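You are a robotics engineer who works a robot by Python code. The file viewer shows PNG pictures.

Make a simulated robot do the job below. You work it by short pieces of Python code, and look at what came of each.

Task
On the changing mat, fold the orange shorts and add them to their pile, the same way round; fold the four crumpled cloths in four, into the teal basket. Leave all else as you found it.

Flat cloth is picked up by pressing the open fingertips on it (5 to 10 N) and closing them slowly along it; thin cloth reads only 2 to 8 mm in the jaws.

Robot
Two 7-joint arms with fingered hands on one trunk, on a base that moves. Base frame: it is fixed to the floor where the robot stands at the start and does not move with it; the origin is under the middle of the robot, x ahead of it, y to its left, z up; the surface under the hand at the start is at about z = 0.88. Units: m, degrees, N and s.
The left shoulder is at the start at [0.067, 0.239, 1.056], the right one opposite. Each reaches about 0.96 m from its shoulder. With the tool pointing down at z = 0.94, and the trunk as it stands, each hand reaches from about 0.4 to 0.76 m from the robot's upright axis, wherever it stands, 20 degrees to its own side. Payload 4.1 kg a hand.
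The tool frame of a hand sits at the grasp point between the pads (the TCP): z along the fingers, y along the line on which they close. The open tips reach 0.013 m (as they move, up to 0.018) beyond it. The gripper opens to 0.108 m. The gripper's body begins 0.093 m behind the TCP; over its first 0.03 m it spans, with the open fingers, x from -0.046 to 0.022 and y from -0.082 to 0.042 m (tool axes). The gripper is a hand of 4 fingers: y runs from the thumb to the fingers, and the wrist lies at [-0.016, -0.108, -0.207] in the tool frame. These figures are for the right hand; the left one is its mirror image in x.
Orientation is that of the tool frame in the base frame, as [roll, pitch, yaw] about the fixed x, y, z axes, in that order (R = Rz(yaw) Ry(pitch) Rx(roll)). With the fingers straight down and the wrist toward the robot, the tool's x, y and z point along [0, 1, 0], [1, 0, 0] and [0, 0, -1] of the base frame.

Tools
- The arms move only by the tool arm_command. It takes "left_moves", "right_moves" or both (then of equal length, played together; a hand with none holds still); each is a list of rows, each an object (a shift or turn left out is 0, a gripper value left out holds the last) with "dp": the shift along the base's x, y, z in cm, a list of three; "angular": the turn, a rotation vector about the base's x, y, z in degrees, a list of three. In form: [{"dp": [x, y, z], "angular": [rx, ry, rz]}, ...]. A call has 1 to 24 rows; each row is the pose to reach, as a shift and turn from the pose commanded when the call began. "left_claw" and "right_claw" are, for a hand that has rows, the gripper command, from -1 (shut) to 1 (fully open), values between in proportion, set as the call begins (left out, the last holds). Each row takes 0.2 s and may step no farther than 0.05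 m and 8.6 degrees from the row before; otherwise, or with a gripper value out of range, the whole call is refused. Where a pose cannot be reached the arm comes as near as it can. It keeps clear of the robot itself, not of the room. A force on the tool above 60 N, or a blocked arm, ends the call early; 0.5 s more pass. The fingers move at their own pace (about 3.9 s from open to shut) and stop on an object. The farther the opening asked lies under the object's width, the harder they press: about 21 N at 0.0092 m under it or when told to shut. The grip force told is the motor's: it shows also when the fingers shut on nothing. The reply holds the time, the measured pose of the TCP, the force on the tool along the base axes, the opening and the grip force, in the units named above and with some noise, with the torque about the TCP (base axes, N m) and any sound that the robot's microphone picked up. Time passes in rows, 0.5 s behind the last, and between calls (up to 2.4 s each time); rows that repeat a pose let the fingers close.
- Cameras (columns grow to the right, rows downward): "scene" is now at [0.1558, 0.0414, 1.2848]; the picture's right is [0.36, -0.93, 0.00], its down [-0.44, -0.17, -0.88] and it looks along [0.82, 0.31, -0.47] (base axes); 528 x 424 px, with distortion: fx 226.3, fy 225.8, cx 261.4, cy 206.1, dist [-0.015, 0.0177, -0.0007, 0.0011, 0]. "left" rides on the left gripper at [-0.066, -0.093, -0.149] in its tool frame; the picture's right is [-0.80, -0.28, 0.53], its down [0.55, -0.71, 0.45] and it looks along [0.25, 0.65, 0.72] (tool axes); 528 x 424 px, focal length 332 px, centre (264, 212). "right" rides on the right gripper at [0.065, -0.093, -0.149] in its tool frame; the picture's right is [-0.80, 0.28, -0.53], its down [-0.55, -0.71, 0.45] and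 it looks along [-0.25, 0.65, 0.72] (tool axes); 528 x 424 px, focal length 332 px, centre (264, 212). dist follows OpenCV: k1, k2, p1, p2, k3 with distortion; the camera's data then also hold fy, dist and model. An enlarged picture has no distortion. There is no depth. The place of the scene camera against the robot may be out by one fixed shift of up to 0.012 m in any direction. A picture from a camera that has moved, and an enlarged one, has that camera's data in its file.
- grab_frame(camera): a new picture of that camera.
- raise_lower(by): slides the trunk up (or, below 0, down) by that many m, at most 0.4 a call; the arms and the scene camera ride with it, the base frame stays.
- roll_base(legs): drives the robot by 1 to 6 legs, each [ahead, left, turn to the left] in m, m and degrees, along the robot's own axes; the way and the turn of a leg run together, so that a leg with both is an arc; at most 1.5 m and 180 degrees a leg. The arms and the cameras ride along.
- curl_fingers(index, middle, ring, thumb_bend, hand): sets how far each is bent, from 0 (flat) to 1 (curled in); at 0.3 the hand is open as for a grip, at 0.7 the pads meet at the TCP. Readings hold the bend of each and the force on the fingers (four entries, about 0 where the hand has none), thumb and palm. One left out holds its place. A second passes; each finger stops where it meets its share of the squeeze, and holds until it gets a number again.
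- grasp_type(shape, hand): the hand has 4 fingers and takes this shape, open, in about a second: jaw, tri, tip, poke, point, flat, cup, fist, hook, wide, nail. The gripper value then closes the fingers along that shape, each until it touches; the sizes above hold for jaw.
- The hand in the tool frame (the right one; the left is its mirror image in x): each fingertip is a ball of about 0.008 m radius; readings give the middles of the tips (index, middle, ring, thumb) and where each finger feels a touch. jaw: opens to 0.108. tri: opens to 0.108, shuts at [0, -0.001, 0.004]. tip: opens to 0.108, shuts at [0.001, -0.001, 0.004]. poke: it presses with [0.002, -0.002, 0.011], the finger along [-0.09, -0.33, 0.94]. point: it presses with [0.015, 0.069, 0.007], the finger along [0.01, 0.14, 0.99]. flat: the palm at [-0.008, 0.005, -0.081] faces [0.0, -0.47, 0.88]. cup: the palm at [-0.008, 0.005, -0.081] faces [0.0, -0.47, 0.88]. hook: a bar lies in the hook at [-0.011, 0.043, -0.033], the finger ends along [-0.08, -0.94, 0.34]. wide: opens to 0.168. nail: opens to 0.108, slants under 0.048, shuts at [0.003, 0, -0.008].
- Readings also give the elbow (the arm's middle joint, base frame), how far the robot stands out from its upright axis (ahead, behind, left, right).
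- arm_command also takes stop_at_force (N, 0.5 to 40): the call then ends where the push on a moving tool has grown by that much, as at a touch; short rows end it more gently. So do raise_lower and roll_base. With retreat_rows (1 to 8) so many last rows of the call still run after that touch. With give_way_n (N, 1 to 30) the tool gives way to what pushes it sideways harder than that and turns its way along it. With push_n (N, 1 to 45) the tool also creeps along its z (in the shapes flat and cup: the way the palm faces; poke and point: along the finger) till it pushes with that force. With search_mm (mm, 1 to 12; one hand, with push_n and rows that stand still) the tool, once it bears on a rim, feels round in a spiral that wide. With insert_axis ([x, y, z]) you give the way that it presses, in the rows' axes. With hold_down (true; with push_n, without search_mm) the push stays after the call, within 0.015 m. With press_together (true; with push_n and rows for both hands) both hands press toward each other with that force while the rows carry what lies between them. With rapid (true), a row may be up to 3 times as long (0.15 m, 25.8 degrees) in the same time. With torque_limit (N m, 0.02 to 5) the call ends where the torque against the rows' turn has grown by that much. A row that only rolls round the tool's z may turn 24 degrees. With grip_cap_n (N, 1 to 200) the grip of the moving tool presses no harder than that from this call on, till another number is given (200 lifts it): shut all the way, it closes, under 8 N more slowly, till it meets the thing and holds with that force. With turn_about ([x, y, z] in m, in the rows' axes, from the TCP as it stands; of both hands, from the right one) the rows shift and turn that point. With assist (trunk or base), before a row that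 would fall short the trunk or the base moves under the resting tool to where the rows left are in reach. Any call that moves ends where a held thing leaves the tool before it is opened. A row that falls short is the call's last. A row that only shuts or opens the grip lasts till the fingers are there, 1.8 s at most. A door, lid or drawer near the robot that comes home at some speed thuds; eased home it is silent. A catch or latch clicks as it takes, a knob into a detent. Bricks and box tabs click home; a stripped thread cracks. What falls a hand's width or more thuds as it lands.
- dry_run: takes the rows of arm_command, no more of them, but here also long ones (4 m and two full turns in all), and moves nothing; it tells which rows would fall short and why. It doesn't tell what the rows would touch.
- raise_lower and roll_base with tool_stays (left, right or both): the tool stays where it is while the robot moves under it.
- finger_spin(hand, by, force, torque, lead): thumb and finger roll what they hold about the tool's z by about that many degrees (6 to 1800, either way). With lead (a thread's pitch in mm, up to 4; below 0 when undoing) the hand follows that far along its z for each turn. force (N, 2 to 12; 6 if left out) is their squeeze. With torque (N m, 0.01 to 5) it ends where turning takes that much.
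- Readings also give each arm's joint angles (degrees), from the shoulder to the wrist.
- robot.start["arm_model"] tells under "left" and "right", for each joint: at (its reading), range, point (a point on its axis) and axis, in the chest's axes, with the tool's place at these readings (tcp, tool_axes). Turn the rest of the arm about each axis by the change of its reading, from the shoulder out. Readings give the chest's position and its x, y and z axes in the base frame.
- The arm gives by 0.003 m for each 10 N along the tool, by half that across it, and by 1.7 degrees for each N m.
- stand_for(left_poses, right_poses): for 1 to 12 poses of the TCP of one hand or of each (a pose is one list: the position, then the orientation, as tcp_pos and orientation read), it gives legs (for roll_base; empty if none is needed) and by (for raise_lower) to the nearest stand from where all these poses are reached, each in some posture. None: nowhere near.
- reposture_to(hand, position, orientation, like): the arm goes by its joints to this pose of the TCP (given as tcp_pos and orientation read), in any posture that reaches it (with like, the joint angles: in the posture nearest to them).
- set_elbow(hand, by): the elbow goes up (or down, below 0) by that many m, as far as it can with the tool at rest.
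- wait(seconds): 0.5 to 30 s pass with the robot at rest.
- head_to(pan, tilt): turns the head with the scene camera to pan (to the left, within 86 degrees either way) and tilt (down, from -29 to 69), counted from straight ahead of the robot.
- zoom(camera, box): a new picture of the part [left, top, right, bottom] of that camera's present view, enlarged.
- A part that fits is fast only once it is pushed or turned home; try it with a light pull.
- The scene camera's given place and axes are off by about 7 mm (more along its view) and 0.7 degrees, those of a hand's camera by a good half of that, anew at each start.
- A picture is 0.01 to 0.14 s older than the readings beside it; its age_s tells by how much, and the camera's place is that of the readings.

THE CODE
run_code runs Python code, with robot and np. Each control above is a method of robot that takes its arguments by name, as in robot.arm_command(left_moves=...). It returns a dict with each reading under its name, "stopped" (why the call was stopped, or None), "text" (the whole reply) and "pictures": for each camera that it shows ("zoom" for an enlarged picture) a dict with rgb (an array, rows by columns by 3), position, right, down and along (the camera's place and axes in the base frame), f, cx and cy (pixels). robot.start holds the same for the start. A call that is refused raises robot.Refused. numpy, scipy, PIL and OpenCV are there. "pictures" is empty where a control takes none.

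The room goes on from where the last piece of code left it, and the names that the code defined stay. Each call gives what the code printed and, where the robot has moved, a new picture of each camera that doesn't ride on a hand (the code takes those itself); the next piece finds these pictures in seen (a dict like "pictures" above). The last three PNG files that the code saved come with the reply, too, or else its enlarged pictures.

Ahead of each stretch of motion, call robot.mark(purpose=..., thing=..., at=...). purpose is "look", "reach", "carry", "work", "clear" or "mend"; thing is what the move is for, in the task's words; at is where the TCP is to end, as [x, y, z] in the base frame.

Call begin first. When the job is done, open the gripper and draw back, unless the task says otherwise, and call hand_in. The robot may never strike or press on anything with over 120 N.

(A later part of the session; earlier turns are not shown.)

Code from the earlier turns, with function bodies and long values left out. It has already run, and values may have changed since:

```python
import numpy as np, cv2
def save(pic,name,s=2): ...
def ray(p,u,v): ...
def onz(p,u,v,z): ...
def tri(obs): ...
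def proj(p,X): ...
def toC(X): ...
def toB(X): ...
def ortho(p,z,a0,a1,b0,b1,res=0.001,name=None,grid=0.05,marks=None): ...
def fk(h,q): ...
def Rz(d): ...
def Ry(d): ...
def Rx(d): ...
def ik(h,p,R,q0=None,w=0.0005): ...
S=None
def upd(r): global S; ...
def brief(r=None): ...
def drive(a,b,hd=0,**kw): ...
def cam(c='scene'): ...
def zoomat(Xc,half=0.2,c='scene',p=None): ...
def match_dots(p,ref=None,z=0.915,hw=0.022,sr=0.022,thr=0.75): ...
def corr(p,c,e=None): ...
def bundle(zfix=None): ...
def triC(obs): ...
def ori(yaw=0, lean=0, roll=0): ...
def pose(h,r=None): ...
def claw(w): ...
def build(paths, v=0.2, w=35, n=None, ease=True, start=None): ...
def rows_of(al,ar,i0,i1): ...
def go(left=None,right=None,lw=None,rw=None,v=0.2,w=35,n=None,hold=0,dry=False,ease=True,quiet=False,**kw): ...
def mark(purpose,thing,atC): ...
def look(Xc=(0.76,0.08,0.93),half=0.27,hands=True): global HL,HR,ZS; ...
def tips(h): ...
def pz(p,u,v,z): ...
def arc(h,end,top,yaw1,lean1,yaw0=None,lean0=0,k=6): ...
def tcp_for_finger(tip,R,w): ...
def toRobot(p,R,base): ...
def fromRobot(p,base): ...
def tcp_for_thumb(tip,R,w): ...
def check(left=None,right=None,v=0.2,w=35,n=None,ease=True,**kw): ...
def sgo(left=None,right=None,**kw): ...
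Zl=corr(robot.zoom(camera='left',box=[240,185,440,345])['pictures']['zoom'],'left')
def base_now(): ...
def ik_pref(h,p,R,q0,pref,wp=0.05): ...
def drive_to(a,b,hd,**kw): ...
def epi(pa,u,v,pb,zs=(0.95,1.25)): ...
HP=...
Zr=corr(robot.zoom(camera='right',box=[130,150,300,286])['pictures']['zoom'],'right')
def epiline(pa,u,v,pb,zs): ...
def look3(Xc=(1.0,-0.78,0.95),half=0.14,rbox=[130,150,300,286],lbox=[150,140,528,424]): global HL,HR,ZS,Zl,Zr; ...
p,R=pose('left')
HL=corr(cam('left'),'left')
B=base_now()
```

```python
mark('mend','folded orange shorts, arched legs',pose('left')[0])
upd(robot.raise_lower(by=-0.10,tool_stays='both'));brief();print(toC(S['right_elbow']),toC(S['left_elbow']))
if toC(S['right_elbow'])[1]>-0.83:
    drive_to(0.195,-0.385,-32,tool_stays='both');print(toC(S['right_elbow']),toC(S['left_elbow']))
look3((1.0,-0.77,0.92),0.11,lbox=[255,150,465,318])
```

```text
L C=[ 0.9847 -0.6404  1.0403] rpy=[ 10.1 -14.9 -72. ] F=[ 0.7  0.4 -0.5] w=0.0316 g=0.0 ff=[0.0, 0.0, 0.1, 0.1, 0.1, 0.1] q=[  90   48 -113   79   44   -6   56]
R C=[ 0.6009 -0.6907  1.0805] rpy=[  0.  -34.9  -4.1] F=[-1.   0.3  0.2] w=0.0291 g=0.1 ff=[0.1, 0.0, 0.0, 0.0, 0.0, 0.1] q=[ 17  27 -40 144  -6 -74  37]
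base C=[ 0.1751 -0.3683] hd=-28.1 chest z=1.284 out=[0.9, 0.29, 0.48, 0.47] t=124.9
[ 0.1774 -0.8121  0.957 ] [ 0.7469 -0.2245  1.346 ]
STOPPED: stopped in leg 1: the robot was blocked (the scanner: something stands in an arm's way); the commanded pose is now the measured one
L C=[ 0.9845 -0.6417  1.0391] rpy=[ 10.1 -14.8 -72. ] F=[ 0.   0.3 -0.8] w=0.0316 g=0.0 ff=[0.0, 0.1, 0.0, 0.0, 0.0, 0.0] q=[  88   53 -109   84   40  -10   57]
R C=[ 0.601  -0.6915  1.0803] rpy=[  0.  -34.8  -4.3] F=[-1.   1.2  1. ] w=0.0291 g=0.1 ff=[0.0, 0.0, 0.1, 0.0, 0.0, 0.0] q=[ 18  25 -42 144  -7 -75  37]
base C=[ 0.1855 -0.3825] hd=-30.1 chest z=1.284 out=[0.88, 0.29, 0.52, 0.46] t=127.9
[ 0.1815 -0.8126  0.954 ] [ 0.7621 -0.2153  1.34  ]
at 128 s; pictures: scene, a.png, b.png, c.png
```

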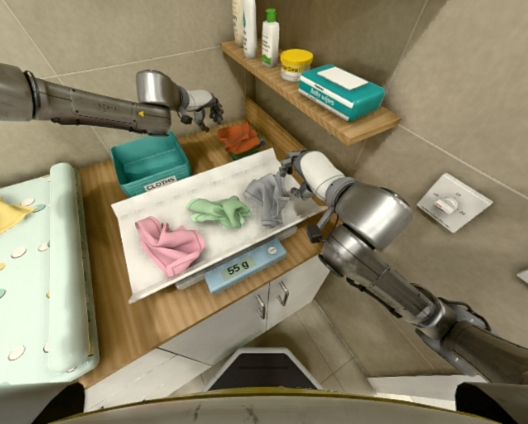

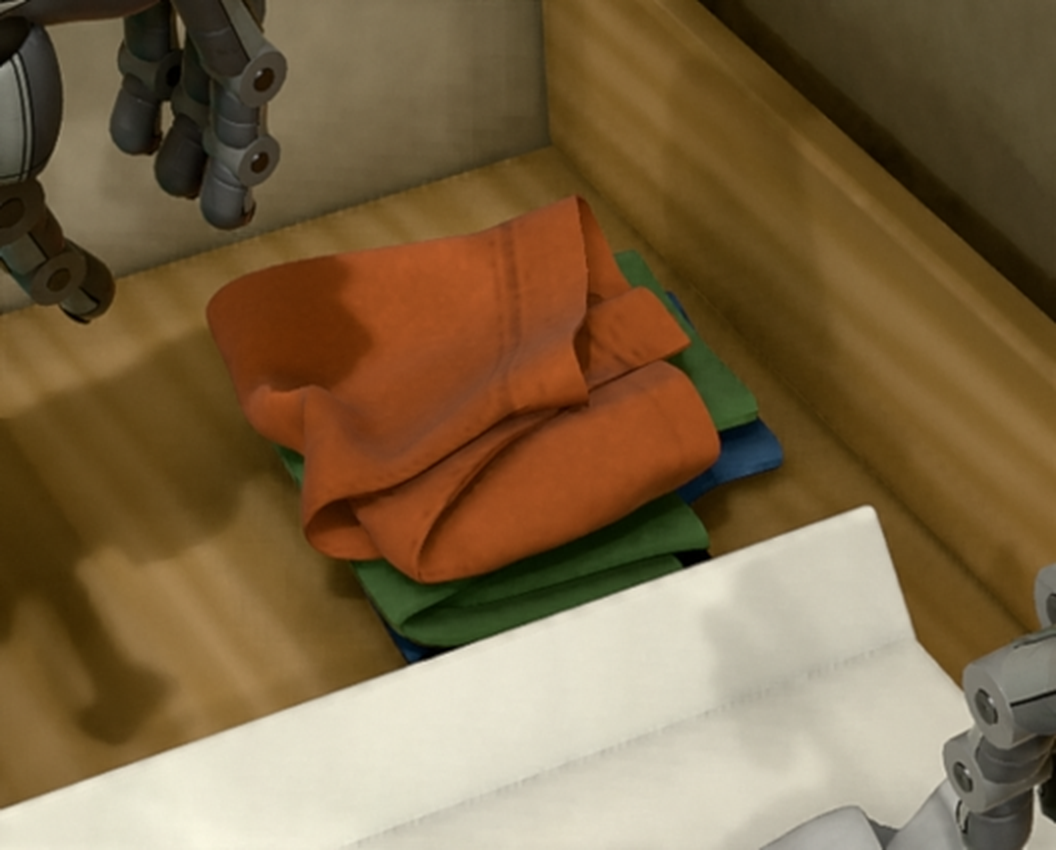

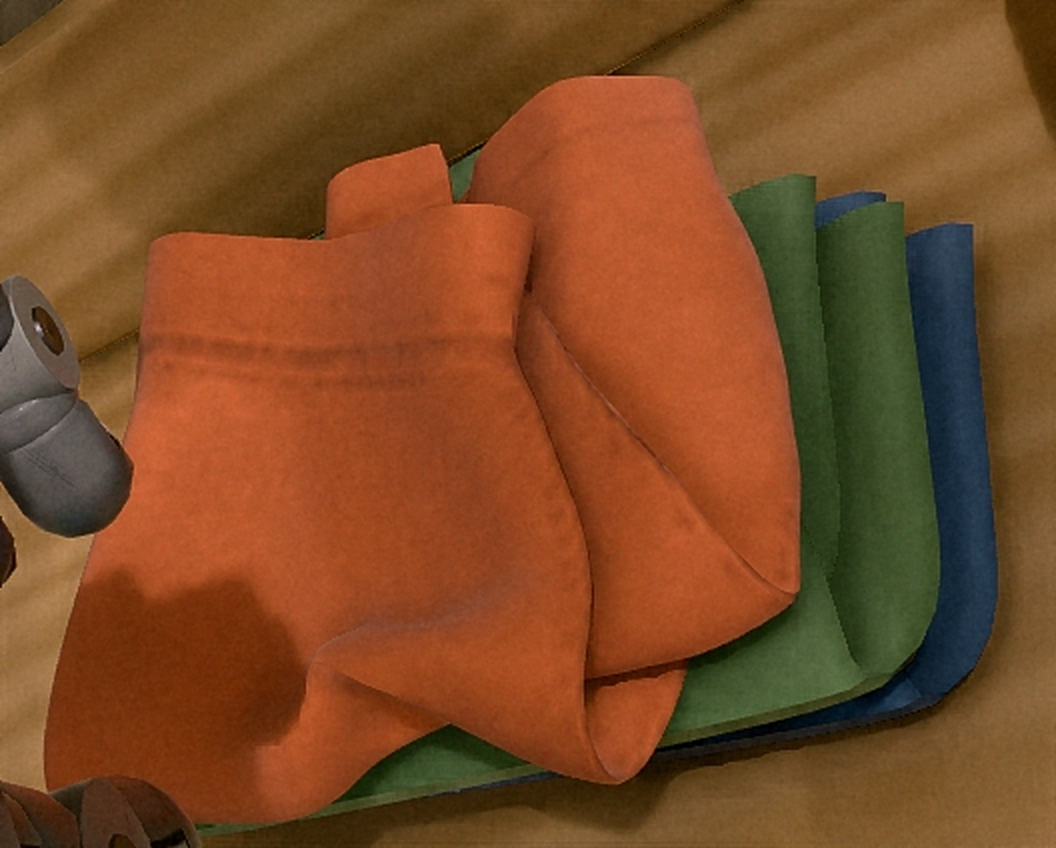

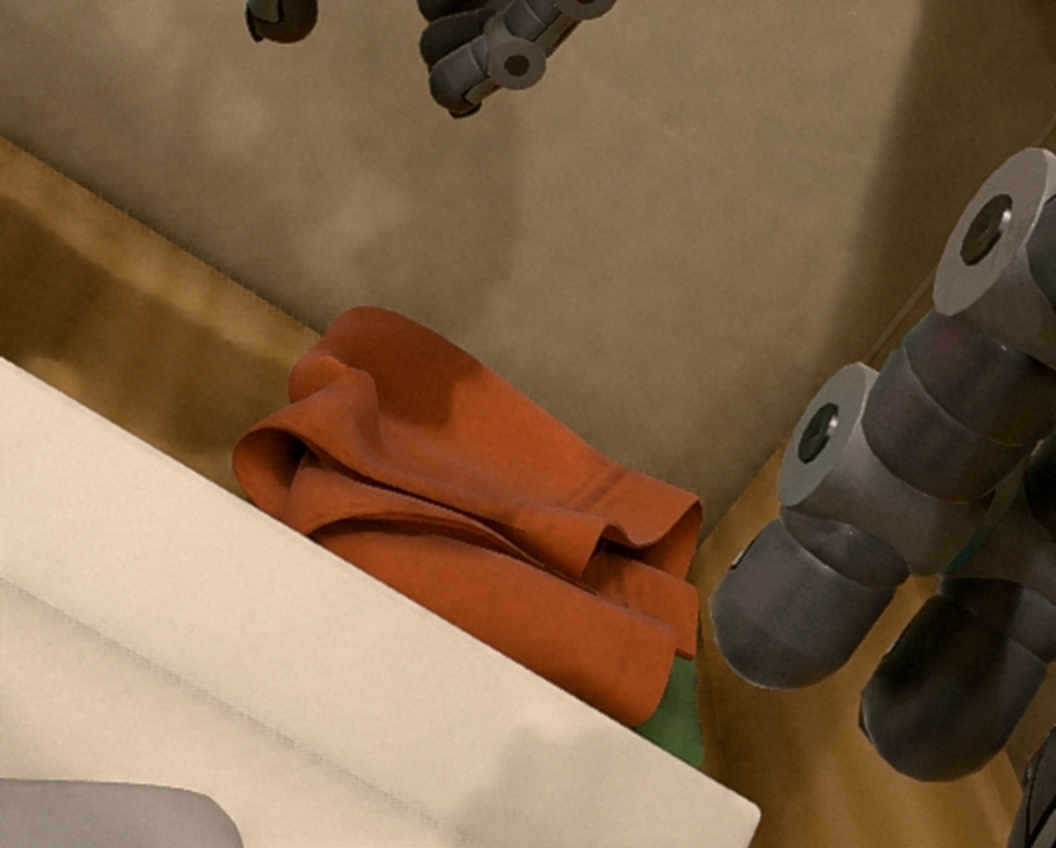

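```python
for yaw,lean,roll in [(-42,25,0),(-42,30,0),(-50,28,10),(-55,25,15)]:
    R=ori(yaw,lean,roll)
    for ae in [1.04,1.055]:
        ok=check(left=[([1.005,-0.75,0.98],R),([1.01,-0.77,0.925],R),([ae,-0.772,0.925],R)],v=0.1)
        X=np.array([1.01,-0.77,0.925])+HP@R.T
        print(yaw,lean,roll,ae,ok,'body',X[[3,4,8,9]].round(3).tolist(),'cam',X[-2].round(3),'wrist',X[-1].round(3))
```

```text
-42 25 0 1.04 True body [[0.908, -0.712, 0.976], [0.899, -0.704, 1.004], [0.958, -0.656, 0.976], [0.949, -0.648, 1.004]] cam [ 0.856 -0.721  1.021] wrist [ 0.883 -0.634  1.067]
-42 25 0 1.055 True body [[0.908, -0.712, 0.976], [0.899, -0.704, 1.004], [0.958, -0.656, 0.976], [0.949, -0.648, 1.004]] cam [ 0.856 -0.721  1.021] wrist [ 0.883 -0.634  1.067]
-42 30 0 1.04 True body [[0.905, -0.709, 0.966], [0.894, -0.699, 0.992], [0.955, -0.654, 0.966], [0.944, -0.644, 0.992]] cam [ 0.851 -0.715  1.008] wrist [ 0.874 -0.626  1.05 ]
-42 30 0 1.055 True body [[0.905, -0.709, 0.966], [0.894, -0.699, 0.992], [0.955, -0.654, 0.966], [0.944, -0.644, 0.992]] cam [ 0.851 -0.715  1.008] wrist [ 0.874 -0.626  1.05 ]
-50 28 10 1.04 True body [[0.905, -0.709, 0.965], [0.892, -0.702, 0.991], [0.958, -0.657, 0.977], [0.945, -0.649, 1.003]] cam [ 0.847 -0.717  1.001] wrist [ 0.871 -0.636  1.057]
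-50 28 10 1.055 True body [[0.905, -0.709, 0.965], [0.892, -0.702, 0.991], [0.958, -0.657, 0.977], [0.945, -0.649, 1.003]] cam [ 0.847 -0.717  1.001] wrist [ 0.871 -0.636  1.057]
-55 25 15 1.04 True body [[0.907, -0.708, 0.968], [0.893, -0.702, 0.994], [0.961, -0.659, 0.985], [0.948, -0.654, 1.012]] cam [ 0.847 -0.716  1.001] wrist [ 0.873 -0.641  1.064]
-55 25 15 1.055 True body [[0.907, -0.708, 0.968], [0.893, -0.702, 0.994], [0.961, -0.659, 0.985], [0.948, -0.654, 1.012]] cam [ 0.847 -0.716  1.001] wrist [ 0.873 -0.641  1.064]
at 128 s; pictures: scene
```

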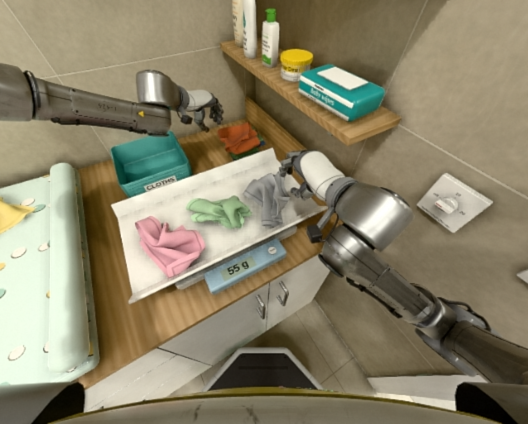

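```python
R=ori(-45,22,2)
mark('mend','folded orange shorts, arched legs',[1.014,-0.772,0.92])
sgo(left=[([1.005,-0.74,1.005],ori(-52,21,4)),([1.014,-0.772,0.965],R),([1.014,-0.772,0.94],R)],lw=0.004,v=0.1)
go(left=[([1.014,-0.772,0.913],R)],n=6,ease=False,stop_at_force=5)
look3((1.0,-0.77,0.92),0.11,lbox=[150,140,528,424])
```

```text
L C=[ 1.0136 -0.7729  0.94  ] rpy=[  2.2 -21.9 -44.9] F=[-0.8  0.2  0.5] w=0.0037 g=0.1 ff=[0.0, 0.0, 0.0, 0.0, 0.1, 0.0] q=[ 70  24 -87  48  20 -24  77]
R C=[ 0.6005 -0.6921  1.0803] rpy=[  0.  -34.8  -4.3] F=[-1.4  1.2  1. ] w=0.0291 g=0.0 ff=[0.0, 0.0, 0.0, 0.2, 0.0, 0.1] q=[ 18  25 -42 144  -7 -75  37]
base C=[ 0.1855 -0.3825] hd=-30.1 chest z=1.284 out=[0.96, 0.29, 0.36, 0.46] t=130.4
STOPPED: stopped in row 4 (left hand): the force on the tool changed by as much as was asked; the commanded pose now lies on the row's line, as far along as the tool got
L C=[ 1.0136 -0.7729  0.9354] rpy=[  2.2 -21.9 -44.9] F=[-0.   1.1  2.6] w=0.0040 g=0.0 ff=[0.0, 0.1, 0.2, 0.0, 0.0, 0.1] q=[ 69  23 -86  47  20 -23  77]
R C=[ 0.6004 -0.6921  1.0804] rpy=[  0.  -34.8  -4.3] F=[-1.8  1.1  1. ] w=0.0291 g=0.1 ff=[0.1, 0.0, 0.0, 0.0, 0.1, 0.0] q=[ 18  25 -42 144  -7 -75  37]
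base C=[ 0.1855 -0.3825] hd=-30.1 chest z=1.284 out=[0.96, 0.29, 0.36, 0.46] t=131.8
at 132 s; pictures: scene, a.png, b.png, c.png
```

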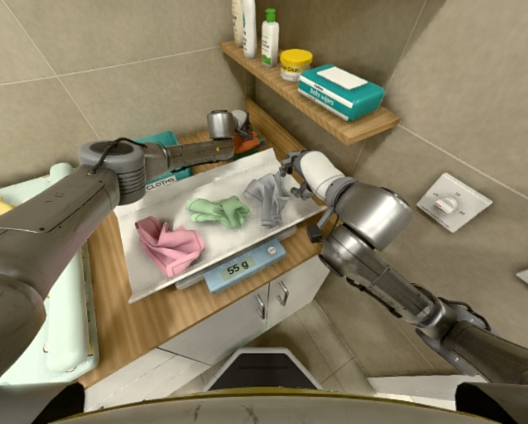

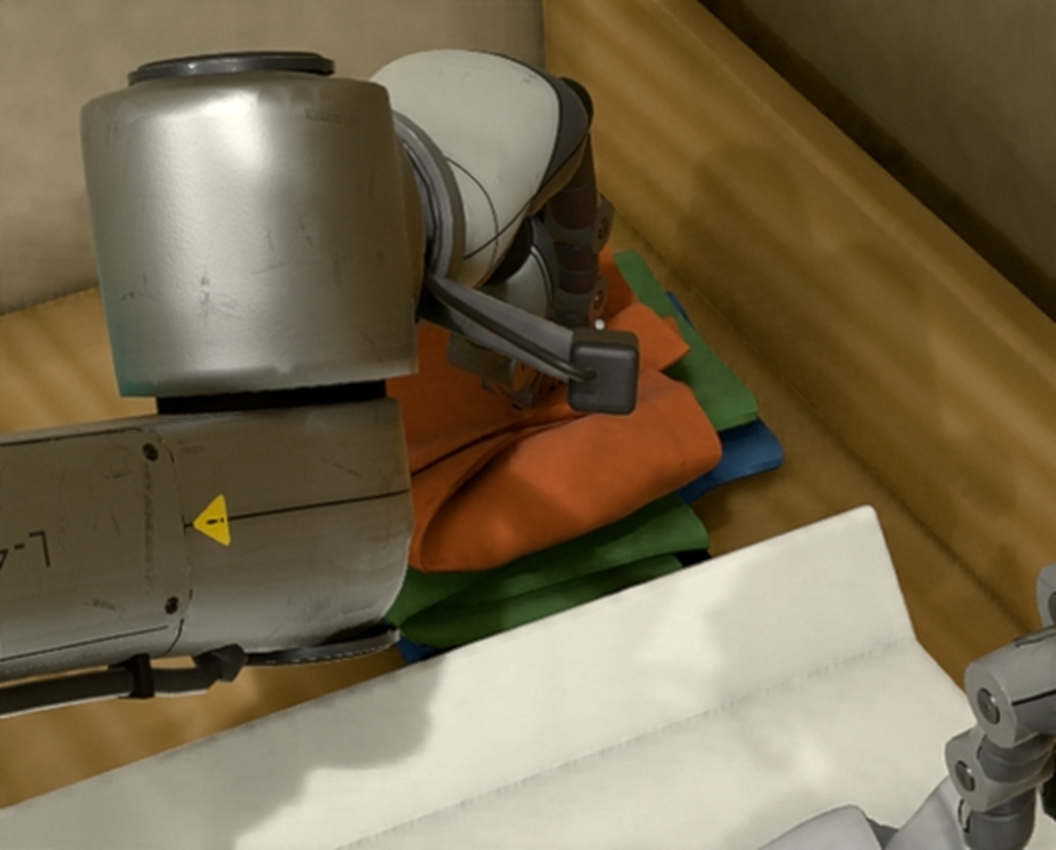

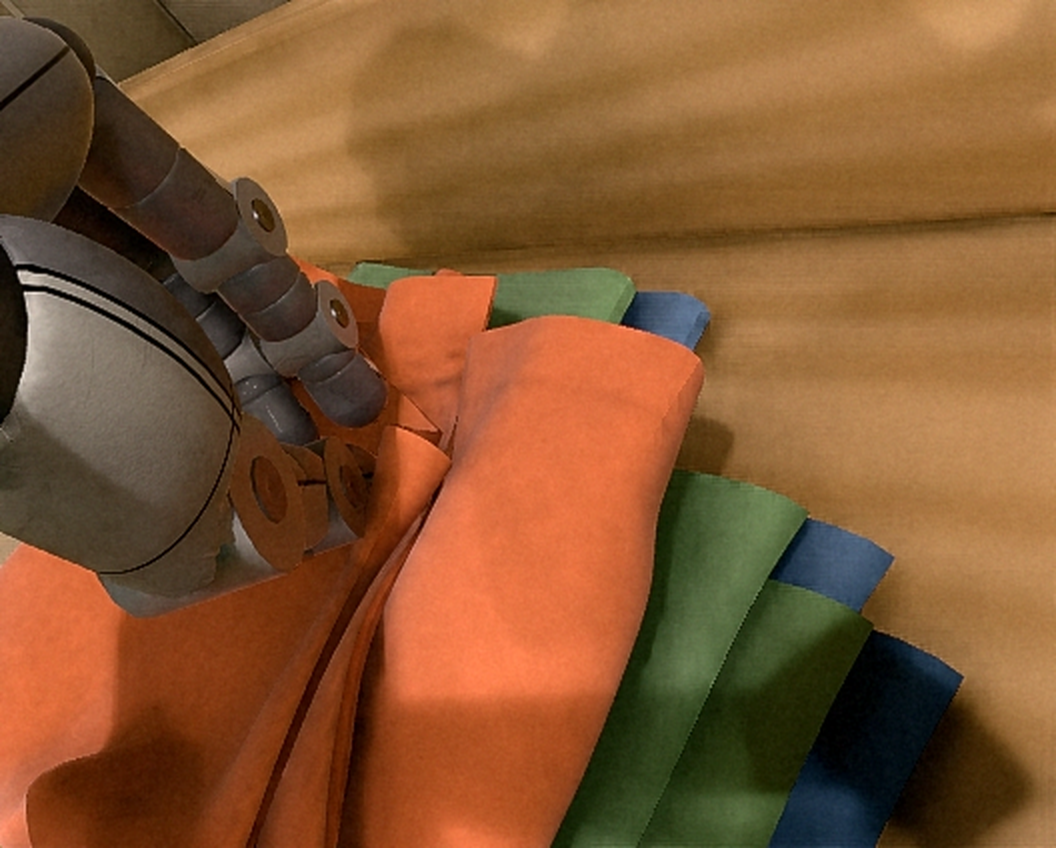

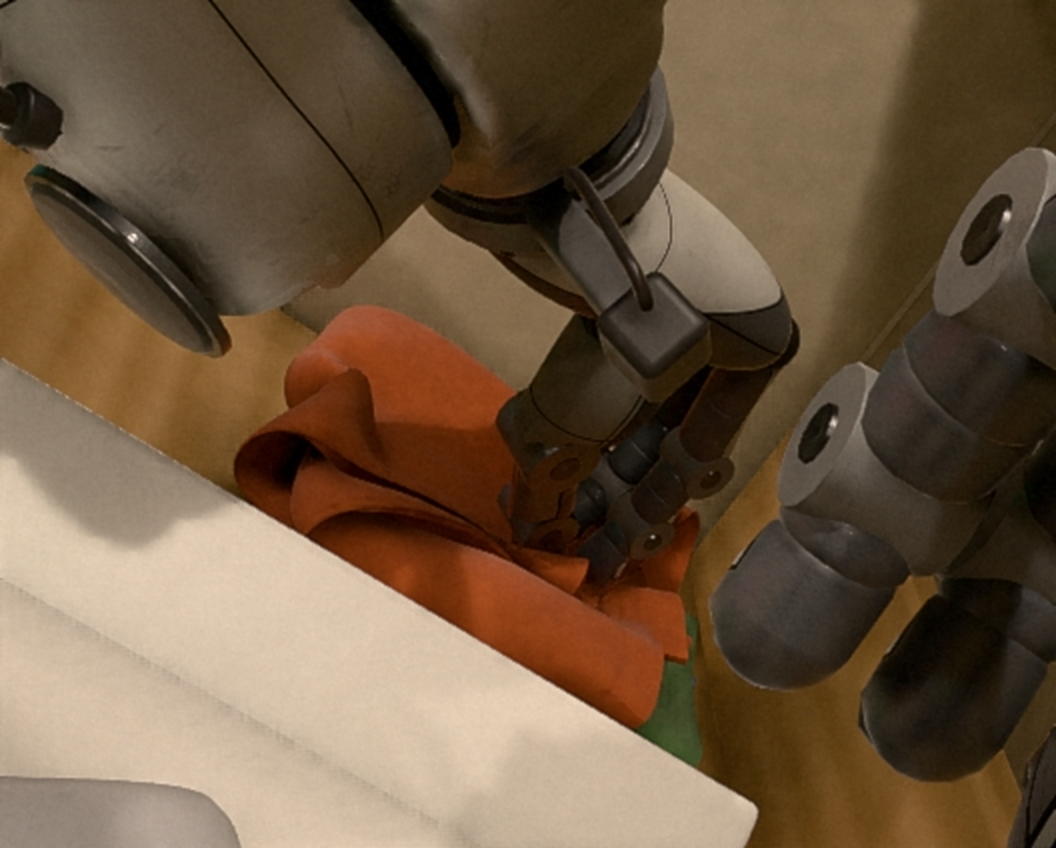

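```python
p,R=pose('left')
mark('mend','folded orange shorts, arched legs',p+[0.04,0,0])
go(left=[(p+[0.003,0,-0.0025],None),(p+[0.04,0.002,-0.0025],ori(-38,22,2))],v=0.035)
look3((1.0,-0.77,0.92),0.11,lbox=[150,140,528,424])
```

```text
L C=[ 1.053  -0.7732  0.9343] rpy=[  1.4 -21.9 -38.1] F=[-4.5  1.2  8.6] w=0.0042 g=0.2 ff=[0.1, 0.0, 0.0, 0.0, 0.0, 0.0] q=[ 72  13 -90  25  34 -18  70]
R C=[ 0.5995 -0.6924  1.0806] rpy=[  0.  -34.8  -4.3] F=[-1.6  1.1  0.8] w=0.0291 g=0.0 ff=[0.0, 0.1, 0.0, 0.0, 0.0, 0.1] q=[ 18  25 -42 144  -7 -75  37]
base C=[ 0.1855 -0.3825] hd=-30.1 chest z=1.284 out=[0.99, 0.29, 0.31, 0.46] t=133.5
at 133 s; pictures: scene, a.png, b.png, c.png
```

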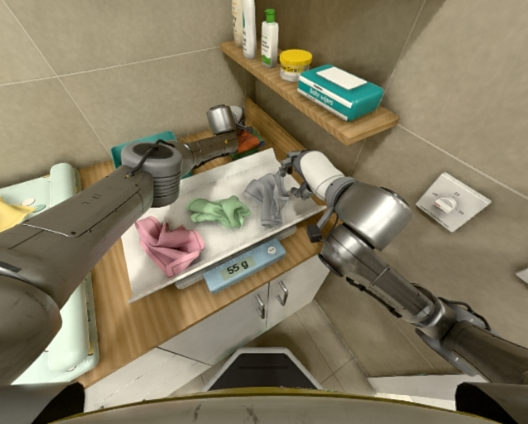

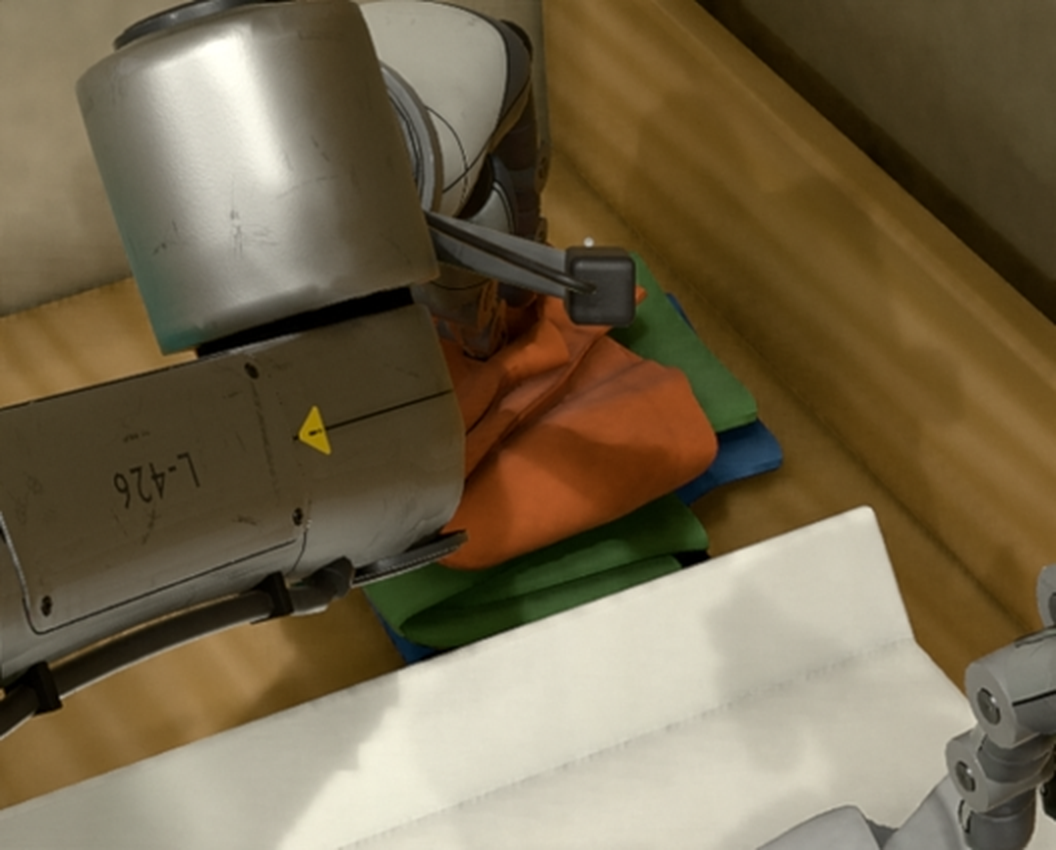

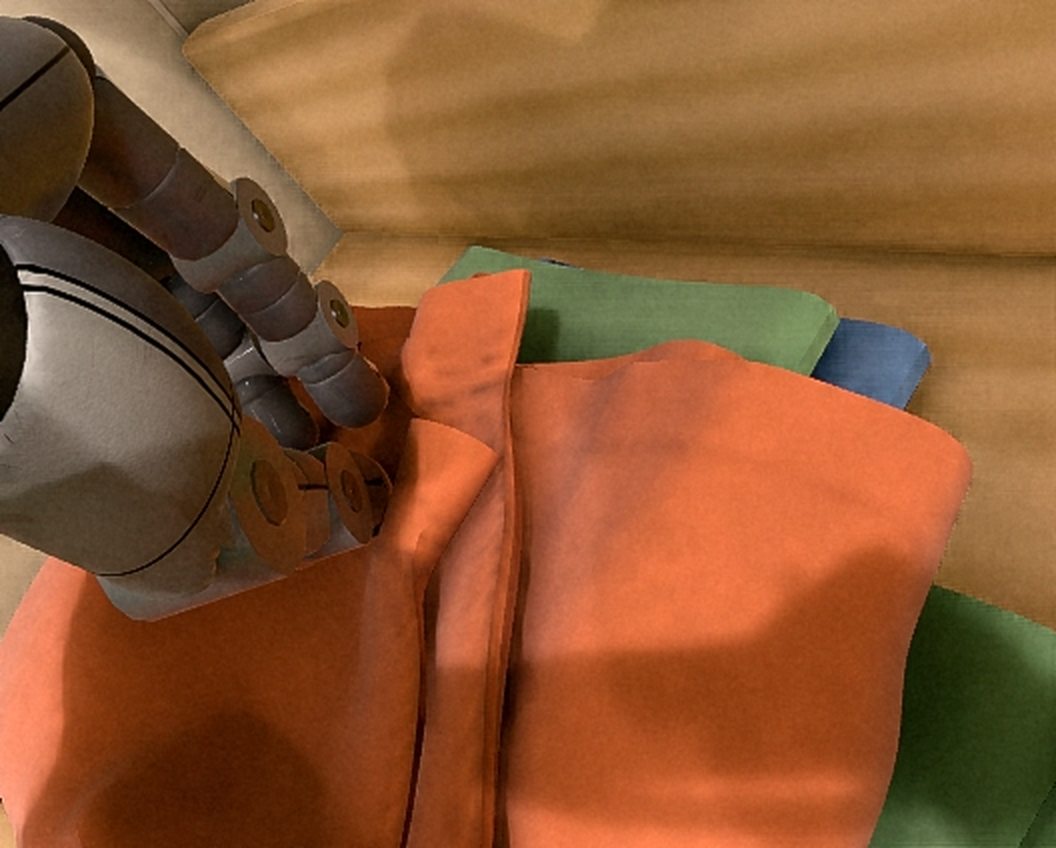

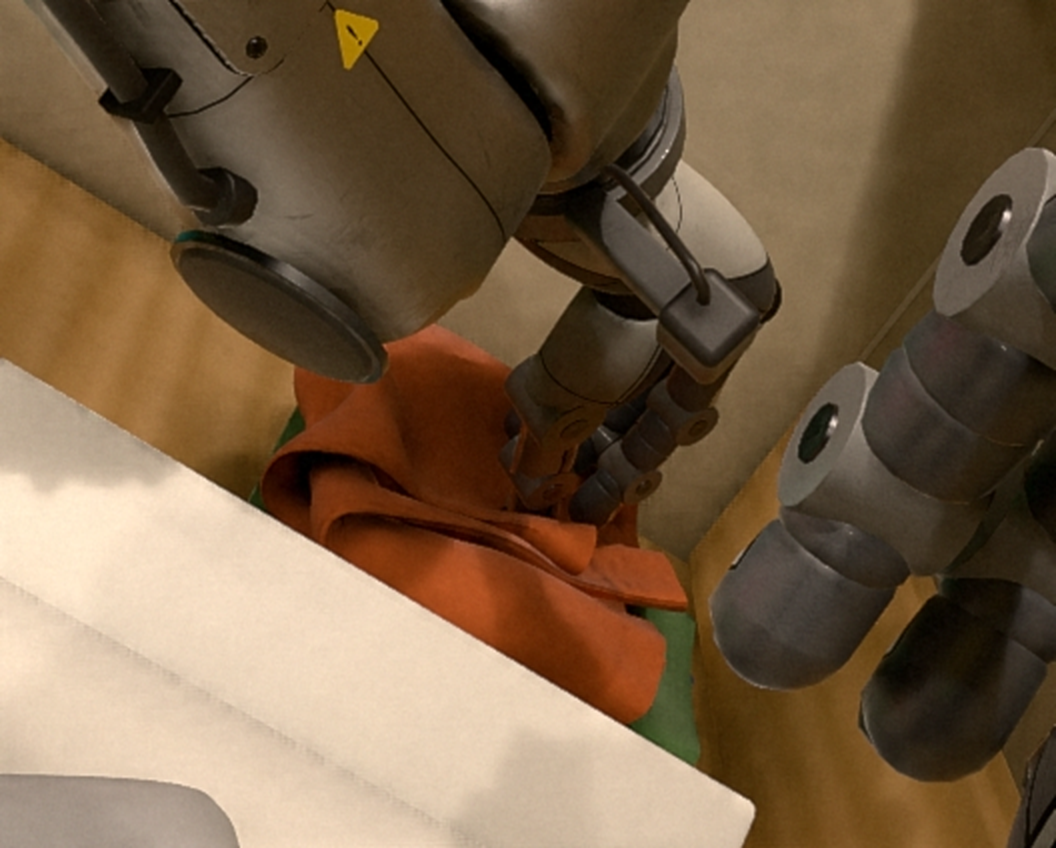

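```python
p,R=pose('left')
mark('clear','folded orange shorts',[1.0,-0.66,1.04])
sgo(left=[(p+[-0.004,0.004,0.03],None),([1.03,-0.73,1.01],ori(-50,20,4)),([1.0,-0.655,1.04],ori(-68,15,8))],lw=0.035,v=0.1)
look3((1.01,-0.77,0.92),0.11,lbox=[235,130,485,330])
```

```text
L C=[ 1.0018 -0.6511  1.0379] rpy=[  8.4 -15.3 -67.9] F=[ 0.6  1.  -0.1] w=0.0345 g=0.0 ff=[0.0, 0.1, 0.0, 0.0, 0.1, 0.0] q=[  85   51 -104   81   48  -13   50]
R C=[ 0.6011 -0.6918  1.0802] rpy=[  0.  -34.8  -4.3] F=[-2.6  1.   0.3] w=0.0291 g=0.0 ff=[0.1, 0.0, 0.1, 0.1, 0.1, 0.1] q=[ 18  25 -42 144  -7 -75  37]
base C=[ 0.1855 -0.3825] hd=-30.1 chest z=1.285 out=[0.9, 0.29, 0.51, 0.46] t=136.0
at 136 s; pictures: scene, a.png, b.png, c.png
```

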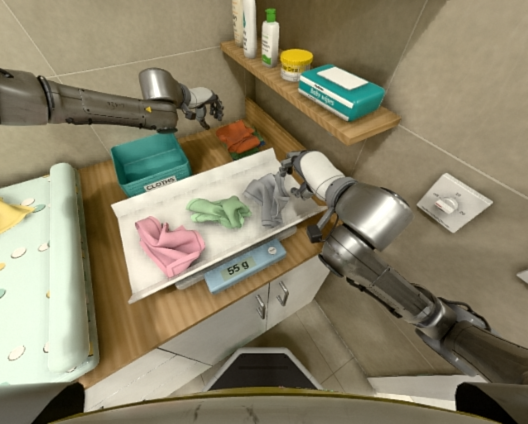

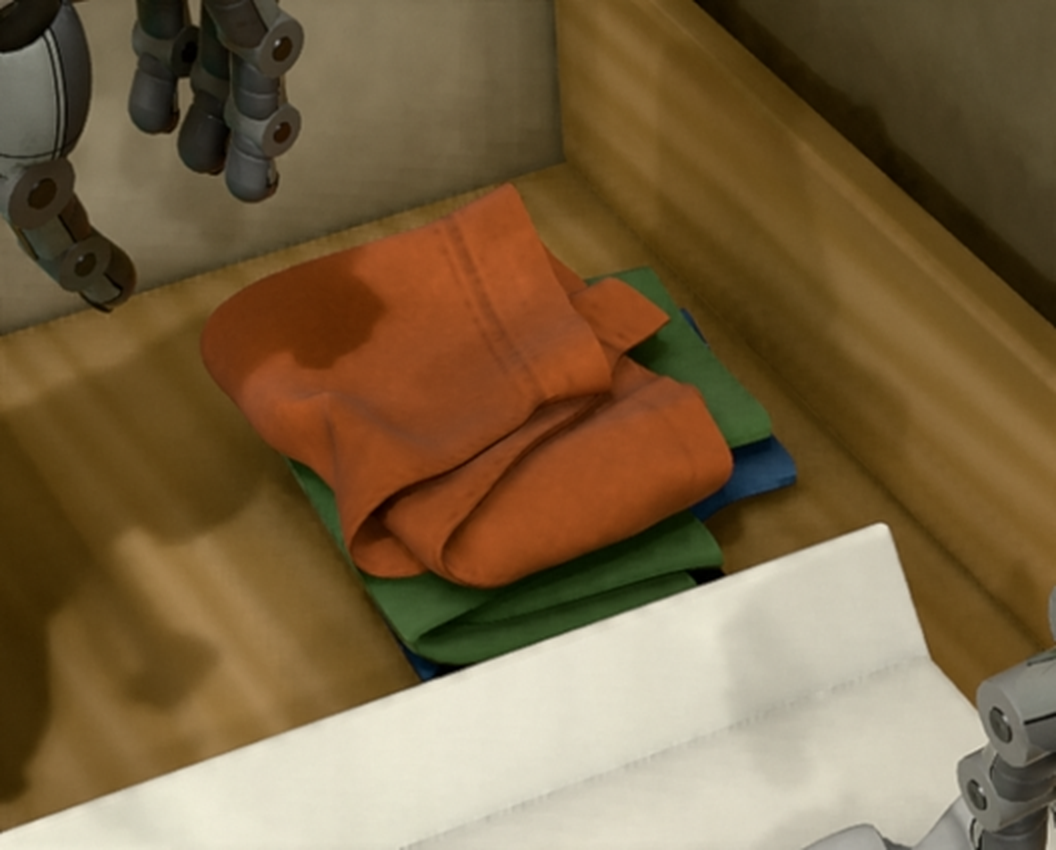

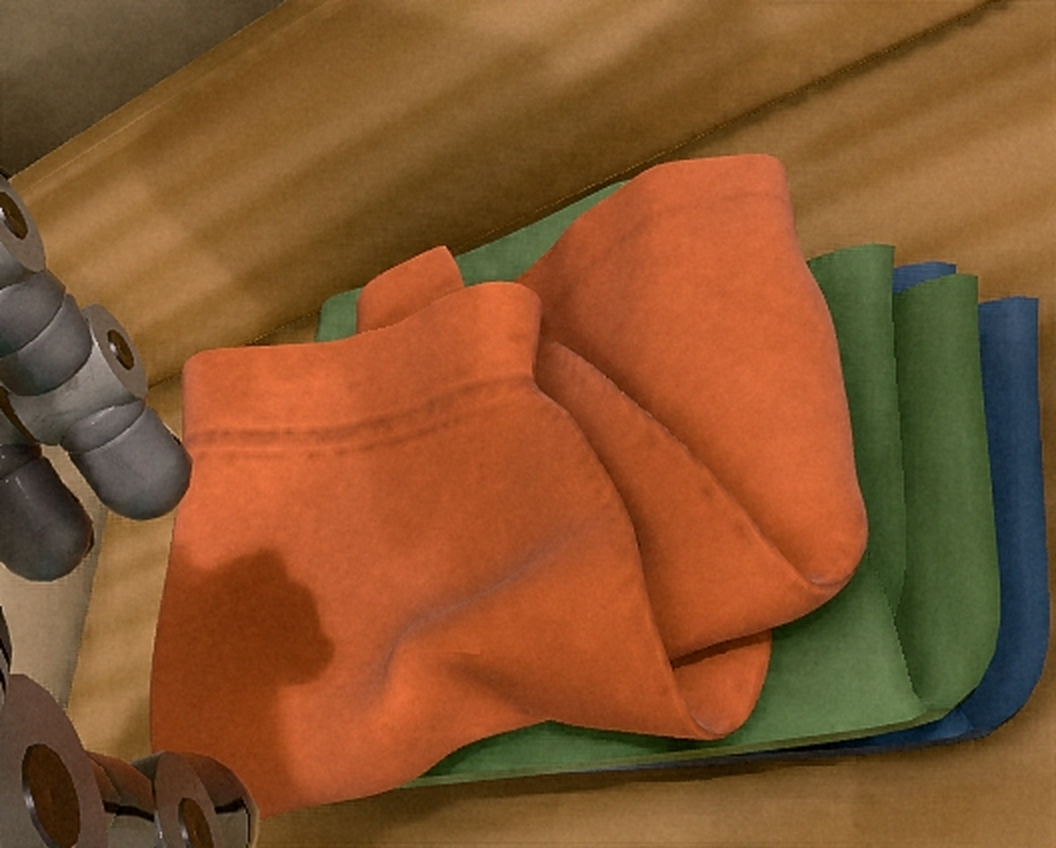

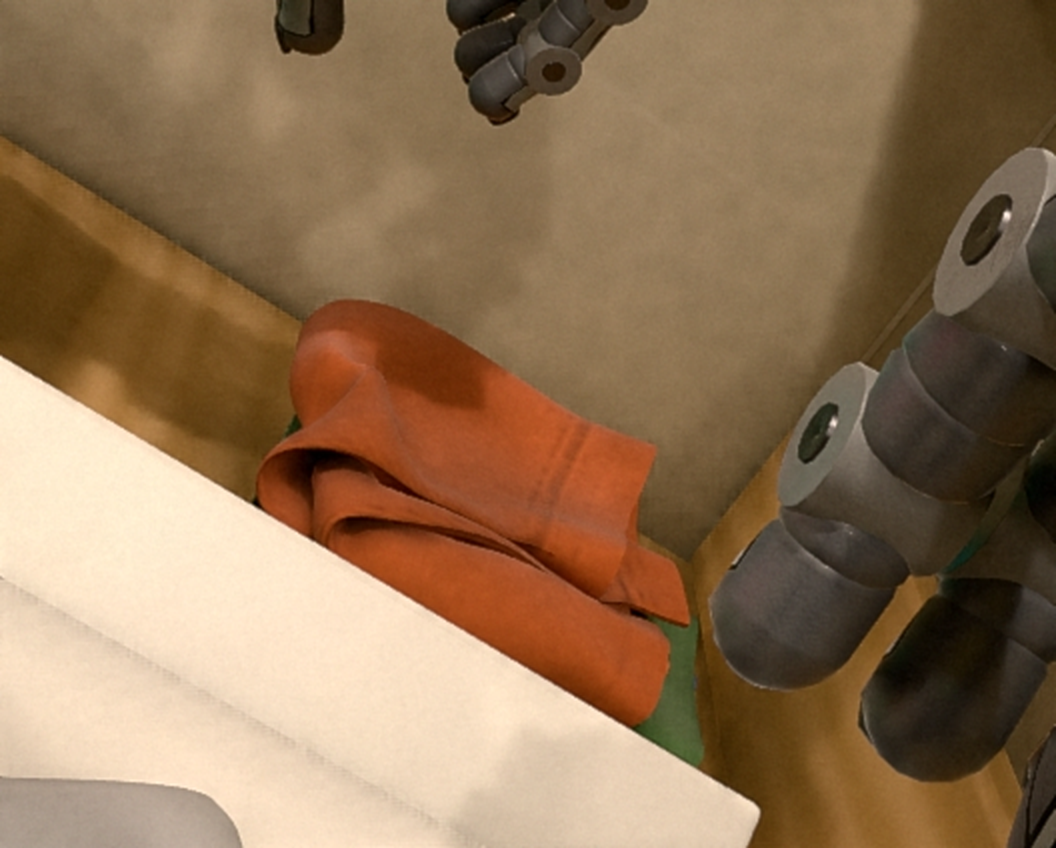

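```python
for nm,o in [('waist far',[(ZS,512,184),(Zr,655,447),(Zl,186,357)]),('waist near',[(ZS,610,388),(Zr,600,598),(Zl,540,298)]),('inner band',[(ZS,669,319),(Zr,689,624),(Zl,445,246)]),
 ('inner fold near',[(ZS,443,565),(Zr,328,530),(Zl,822,585)]),('far fold',[(ZS,215,310),(Zr,335,302)]),('hem roll top',[(ZS,697,389),(Zr,668,645),(Zl,665,162)]),('hem roll near',[(ZS,732,465),(Zr,648,718),(Zl,785,165)]),('outer fold near',[(ZS,352,548),(Zr,258,480),(Zl,715,737)])]:
    print(nm,triC(o))
print('roll foot',pz(ZS,690,505,0.908),pz(ZS,500,585,0.908))
ortho(ZS,0.93,0.88,1.16,-0.9,-0.62,res=0.0003,name='a.png');
```

```text
waist far (array([ 1.1047, -0.8049,  0.9479]), array([0.0009, 0.0006, 0.0004]))
waist near (array([ 1.0046, -0.7906,  0.9299]), array([0.0014, 0.0008, 0.0008]))
inner band (array([ 1.0366, -0.8299,  0.9246]), array([0.0009, 0.0011, 0.0003]))
inner fold near (array([ 0.9529, -0.7028,  0.9266]), array([0.0005, 0.0006, 0.0001]))
far fold (array([ 1.1092, -0.6901,  0.9305]), array([0.0021, 0.0021]))
hem roll top (array([ 0.967 , -0.8031,  0.9442]), array([0.0027, 0.0014, 0.0017]))
hem roll near (array([ 0.9475, -0.8043,  0.9288]), array([0.0012, 0.0015, 0.0017]))
outer fold near (array([ 0.9793, -0.6834,  0.9191]), array([0.0028, 0.0017, 0.0016]))
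roll foot [ 0.9621 -0.7956  0.908 ] [ 0.9565 -0.7225  0.908 ]
at 136 s; pictures: a.png
```

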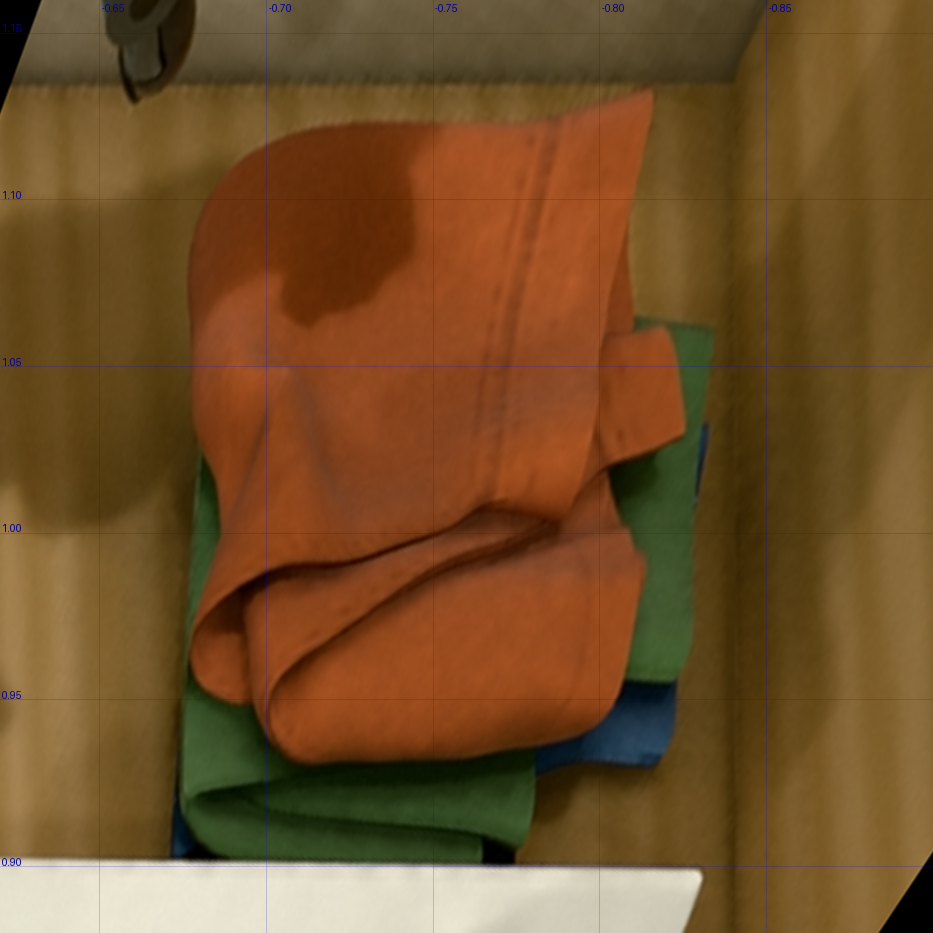

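```python
TG=corr(zoomat((0.70,-0.69,0.95),0.13),'scene');save(TG,'a.png')
TN=corr(zoomat((0.73,-0.55,0.95),0.13),'scene');save(TN,'b.png')
TP=corr(zoomat((0.71,-0.38,0.95),0.15),'scene');save(TP,'c.png')
TR=corr(cam('right'),'right')
TRz=corr(robot.zoom(camera='right',box=[0,220,254,424])['pictures']['zoom'],'right')
```

```text
at 136 s; pictures: a.png, b.png, c.png
```

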